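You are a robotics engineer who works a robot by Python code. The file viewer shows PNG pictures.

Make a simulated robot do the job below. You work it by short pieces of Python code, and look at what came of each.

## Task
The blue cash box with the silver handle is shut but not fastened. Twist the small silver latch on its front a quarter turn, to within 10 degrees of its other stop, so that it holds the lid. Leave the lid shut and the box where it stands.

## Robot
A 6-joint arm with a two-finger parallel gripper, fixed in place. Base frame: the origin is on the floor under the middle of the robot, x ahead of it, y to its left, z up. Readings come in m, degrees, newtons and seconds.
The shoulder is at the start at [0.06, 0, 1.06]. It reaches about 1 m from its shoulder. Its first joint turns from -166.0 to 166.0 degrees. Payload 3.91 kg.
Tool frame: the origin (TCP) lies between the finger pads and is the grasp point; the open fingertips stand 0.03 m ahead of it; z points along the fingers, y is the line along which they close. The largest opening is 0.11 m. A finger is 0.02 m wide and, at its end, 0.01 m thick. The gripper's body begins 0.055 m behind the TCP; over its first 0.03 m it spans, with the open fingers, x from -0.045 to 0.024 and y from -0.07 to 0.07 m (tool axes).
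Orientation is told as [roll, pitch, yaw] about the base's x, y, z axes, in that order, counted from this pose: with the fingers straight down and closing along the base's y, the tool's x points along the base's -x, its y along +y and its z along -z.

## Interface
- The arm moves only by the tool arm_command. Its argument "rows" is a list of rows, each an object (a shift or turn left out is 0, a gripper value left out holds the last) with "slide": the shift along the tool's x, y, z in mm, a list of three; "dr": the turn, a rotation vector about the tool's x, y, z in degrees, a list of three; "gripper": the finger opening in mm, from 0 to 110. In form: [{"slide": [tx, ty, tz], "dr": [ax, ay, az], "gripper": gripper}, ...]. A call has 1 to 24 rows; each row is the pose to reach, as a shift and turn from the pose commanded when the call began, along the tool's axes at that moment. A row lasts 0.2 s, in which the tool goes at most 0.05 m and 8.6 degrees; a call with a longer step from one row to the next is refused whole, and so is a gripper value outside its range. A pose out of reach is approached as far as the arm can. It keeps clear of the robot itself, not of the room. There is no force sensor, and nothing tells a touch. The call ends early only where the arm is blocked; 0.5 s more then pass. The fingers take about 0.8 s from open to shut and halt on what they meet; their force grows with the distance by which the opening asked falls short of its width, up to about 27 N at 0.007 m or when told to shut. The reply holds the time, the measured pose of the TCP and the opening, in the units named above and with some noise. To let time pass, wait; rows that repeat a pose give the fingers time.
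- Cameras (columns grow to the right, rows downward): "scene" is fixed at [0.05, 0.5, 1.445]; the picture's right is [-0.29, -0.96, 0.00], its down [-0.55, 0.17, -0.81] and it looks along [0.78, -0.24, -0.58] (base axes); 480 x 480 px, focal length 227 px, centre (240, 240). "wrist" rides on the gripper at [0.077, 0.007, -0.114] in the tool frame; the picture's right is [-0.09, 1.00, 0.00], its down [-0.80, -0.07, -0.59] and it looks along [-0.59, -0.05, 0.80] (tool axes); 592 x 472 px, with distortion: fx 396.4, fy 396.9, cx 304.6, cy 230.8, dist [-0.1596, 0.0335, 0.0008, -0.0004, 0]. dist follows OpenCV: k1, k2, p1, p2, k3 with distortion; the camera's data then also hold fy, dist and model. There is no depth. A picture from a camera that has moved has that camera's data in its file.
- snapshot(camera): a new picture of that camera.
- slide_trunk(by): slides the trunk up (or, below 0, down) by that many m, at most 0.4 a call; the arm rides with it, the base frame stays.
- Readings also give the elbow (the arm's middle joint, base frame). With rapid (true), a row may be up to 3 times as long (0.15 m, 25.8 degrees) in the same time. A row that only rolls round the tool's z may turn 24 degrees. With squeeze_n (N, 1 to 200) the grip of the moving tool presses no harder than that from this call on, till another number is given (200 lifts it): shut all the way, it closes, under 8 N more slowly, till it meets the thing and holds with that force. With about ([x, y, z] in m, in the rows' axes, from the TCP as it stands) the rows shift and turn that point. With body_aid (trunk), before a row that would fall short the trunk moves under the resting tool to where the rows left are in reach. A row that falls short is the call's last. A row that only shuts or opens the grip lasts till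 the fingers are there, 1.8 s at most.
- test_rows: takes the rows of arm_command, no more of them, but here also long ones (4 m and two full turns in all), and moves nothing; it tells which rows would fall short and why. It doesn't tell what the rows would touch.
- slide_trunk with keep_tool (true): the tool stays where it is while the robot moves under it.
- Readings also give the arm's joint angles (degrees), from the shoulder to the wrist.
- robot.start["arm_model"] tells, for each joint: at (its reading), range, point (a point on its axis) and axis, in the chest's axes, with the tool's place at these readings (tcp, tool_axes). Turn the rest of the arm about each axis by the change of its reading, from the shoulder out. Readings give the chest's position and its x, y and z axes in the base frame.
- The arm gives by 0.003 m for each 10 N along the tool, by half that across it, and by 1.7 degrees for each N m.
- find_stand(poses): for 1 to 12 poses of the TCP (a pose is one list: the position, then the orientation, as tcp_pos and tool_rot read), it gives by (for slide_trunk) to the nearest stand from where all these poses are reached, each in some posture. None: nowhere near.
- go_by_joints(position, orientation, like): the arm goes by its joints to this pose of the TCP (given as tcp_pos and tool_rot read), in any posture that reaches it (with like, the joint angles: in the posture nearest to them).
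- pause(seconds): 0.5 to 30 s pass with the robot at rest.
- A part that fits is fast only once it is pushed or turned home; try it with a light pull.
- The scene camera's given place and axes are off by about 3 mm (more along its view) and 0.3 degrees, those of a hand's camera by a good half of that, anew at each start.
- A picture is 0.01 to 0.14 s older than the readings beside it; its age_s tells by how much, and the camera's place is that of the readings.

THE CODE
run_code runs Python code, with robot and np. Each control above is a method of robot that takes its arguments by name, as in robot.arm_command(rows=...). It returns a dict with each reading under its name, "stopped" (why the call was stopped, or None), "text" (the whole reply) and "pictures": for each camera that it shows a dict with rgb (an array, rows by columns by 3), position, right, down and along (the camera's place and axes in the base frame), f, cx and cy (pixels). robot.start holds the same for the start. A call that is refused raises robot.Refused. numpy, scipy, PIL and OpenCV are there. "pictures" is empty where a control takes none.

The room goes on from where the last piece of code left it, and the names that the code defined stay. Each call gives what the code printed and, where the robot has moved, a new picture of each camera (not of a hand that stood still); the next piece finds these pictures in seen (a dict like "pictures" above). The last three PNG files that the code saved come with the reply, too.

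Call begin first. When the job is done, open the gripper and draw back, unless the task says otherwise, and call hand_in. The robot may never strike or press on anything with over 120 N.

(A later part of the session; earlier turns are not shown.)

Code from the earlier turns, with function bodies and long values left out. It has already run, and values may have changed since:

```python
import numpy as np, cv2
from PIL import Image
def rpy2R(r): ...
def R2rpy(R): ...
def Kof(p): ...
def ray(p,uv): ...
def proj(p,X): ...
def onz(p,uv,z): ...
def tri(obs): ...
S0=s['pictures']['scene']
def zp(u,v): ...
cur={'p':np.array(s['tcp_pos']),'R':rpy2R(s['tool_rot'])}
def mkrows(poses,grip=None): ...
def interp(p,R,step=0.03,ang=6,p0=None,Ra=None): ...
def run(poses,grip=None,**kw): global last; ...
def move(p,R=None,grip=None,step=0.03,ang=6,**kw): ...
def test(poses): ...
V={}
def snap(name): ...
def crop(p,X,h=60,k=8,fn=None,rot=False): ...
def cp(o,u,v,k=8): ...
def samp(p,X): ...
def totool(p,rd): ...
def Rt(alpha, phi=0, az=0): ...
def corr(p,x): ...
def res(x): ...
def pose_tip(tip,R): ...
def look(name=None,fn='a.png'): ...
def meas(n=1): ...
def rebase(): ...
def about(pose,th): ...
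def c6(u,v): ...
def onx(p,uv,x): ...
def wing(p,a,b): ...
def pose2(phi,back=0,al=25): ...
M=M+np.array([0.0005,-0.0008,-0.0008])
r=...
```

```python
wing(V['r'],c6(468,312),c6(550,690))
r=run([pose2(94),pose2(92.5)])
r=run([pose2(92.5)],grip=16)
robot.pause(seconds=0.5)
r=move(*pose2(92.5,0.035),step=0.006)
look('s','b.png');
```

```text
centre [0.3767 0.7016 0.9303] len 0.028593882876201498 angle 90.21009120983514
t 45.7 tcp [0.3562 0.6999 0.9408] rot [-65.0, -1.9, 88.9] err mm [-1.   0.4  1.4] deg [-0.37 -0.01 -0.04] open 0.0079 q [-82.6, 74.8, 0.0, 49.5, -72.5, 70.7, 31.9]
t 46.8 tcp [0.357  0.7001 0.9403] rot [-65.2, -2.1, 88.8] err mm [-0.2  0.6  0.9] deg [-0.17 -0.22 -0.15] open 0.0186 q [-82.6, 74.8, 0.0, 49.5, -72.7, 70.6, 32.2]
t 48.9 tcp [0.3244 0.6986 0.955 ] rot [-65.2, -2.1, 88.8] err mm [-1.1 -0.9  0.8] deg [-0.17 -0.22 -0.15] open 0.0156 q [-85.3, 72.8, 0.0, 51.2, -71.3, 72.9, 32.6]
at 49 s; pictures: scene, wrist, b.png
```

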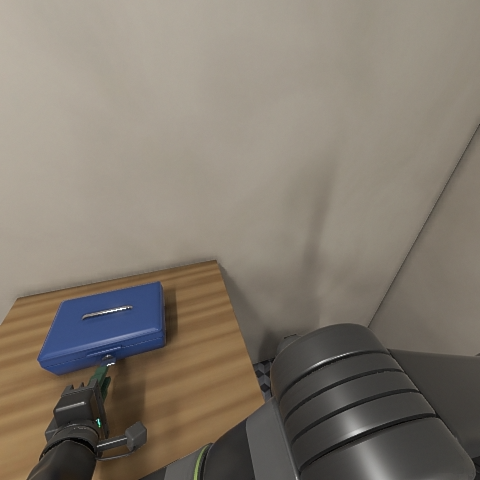

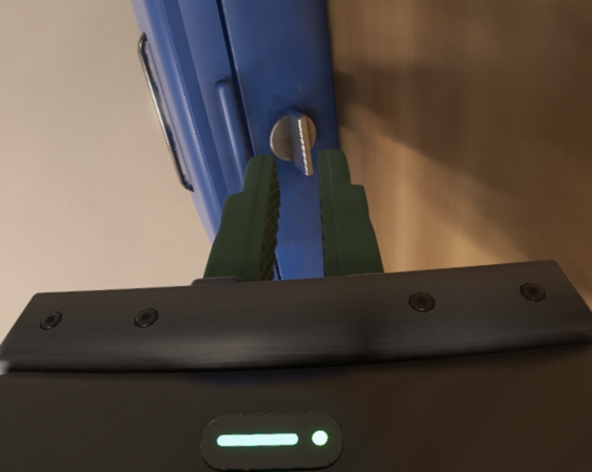

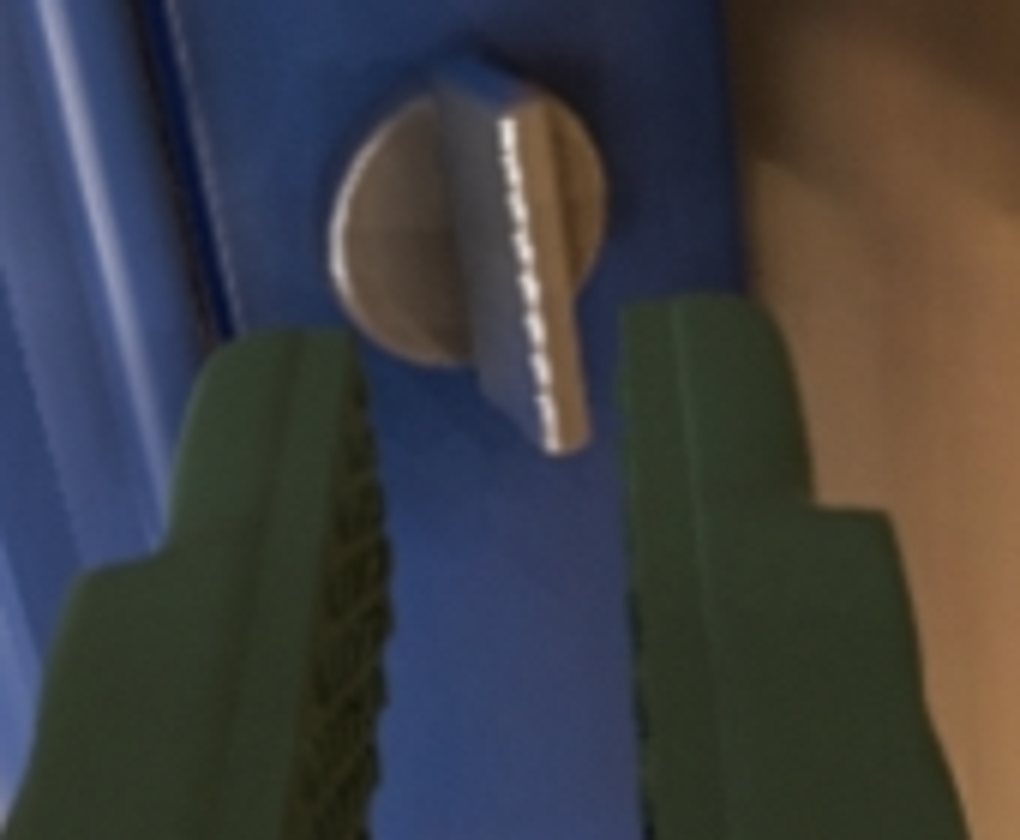

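```python
wing(V['s'],c6(505,118),c6(553,452))
r=move([0.295,0.69,1.03],Rt(35,-87.5),step=0.015)
r=run([(cur['p'],Rt(35,ph)) for ph in np.linspace(-87.5,0,8)[1:]])
r=move([0.31,0.70,0.985],rpy2R([0,-35,0]),grip=110,step=0.015,squeeze_n=200)
robot.pause(seconds=2)
p=look('t','b.png');Image.fromarray(p['rgb']).save('a.png')
r=move([0.25,0.60,1.10],rpy2R([0,-15,0]))
r=move([0.2231,0.36,1.127],rpy2R([0,0,0]))
sc=robot.snapshot(camera='scene')['pictures']['scene']
Image.fromarray(np.hstack([S0['rgb'][270:390,25:185],sc['rgb'][270:390,25:185]])).resize((320*4,480),Image.BICUBIC).save('z.png')
```

```text
centre [0.3767 0.7007 0.9293] len 0.02855357796080258 angle 90.02838613711292
t 50.6 tcp [0.2938 0.6896 1.0311] rot [-55.0, -1.8, 88.2] err mm [-1.2 -0.4  1.1] deg [-0.25 -0.02 -0.37] open 0.0156 q [-87.3, 63.5, 0.0, 51.3, -58.2, 74.3, 22.0]
t 52.6 tcp [0.2941 0.6887 1.0312] rot [-0.1, -55.2, 0.0] err mm [-0.9 -1.3  1.2] deg [-0.06 -0.2  -0.08] open 0.0156 q [-87.3, 63.4, 0.0, 51.7, -58.5, 74.0, 109.8]
t 54.0 tcp [0.309  0.6994 0.986 ] rot [-0.4, -35.0, 0.0] err mm [-1.  -0.6  1. ] deg [-0.33 -0.   -0.23] open 0.1097 q [-83.5, 65.7, 0.0, 43.2, -37.1, 71.2, 96.1]
t 57.7 tcp [0.2499 0.6006 1.1   ] rot [-0.3, -15.1, 0.0] err mm [-0.1  0.6  0. ] deg [-0.29 -0.1  -0.08] open 0.1097 q [-83.0, 44.3, 0.0, 57.1, -15.5, 77.3, 86.4]
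t 60.0 tcp [0.2211 0.3591 1.1315] rot [0.0, 0.0, -0.2] err mm [-2.  -0.9  4.5] deg [-0.   0.  -0.2] open 0.1097 q [-75.3, 14.4, 0.0, 92.7, 0.0, 72.9, 75.5]
at 60 s; pictures: scene, wrist, b.png, a.png, z.png
```

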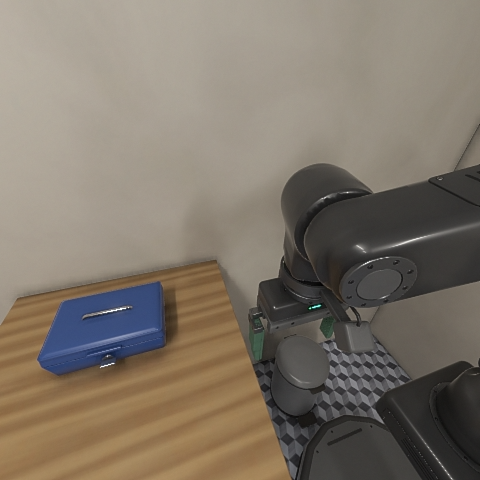

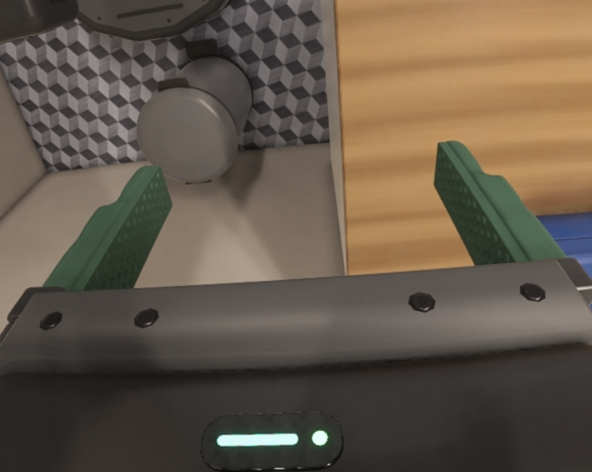

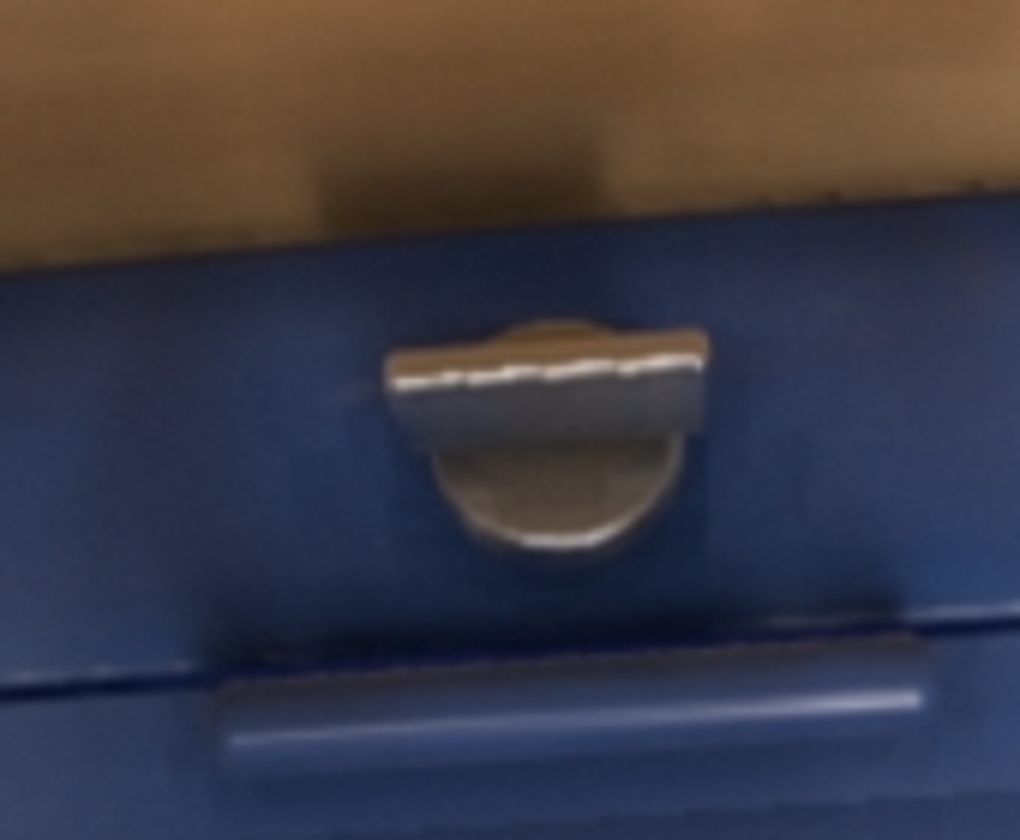

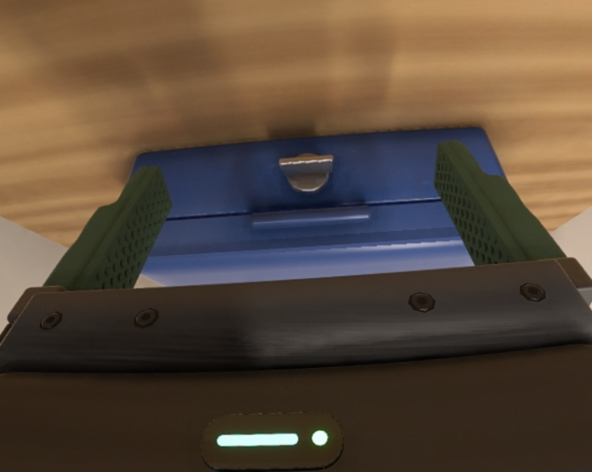

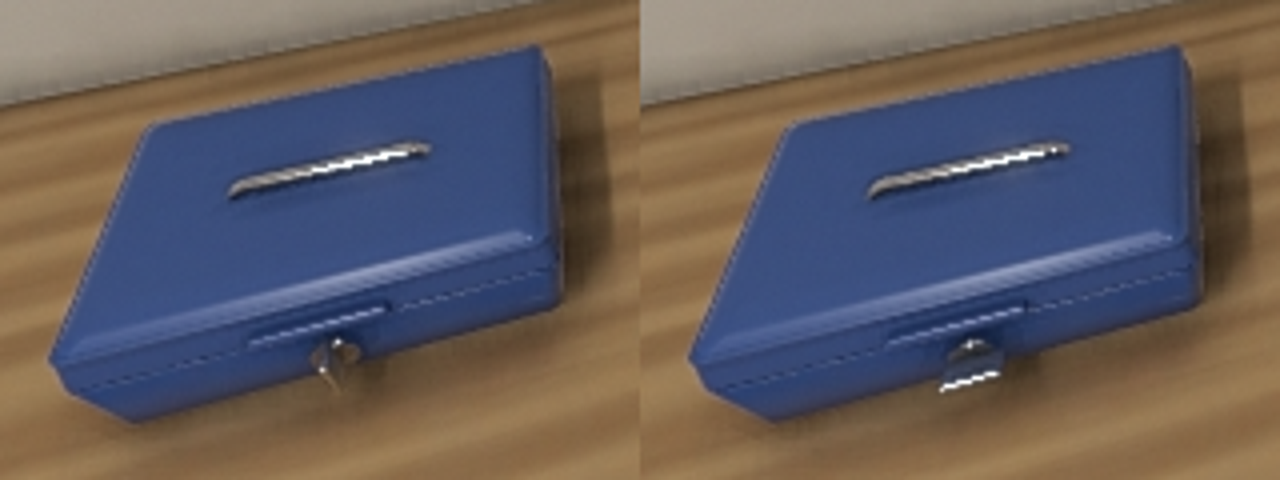

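Request:
hand_in()

```text
Handed in.
```

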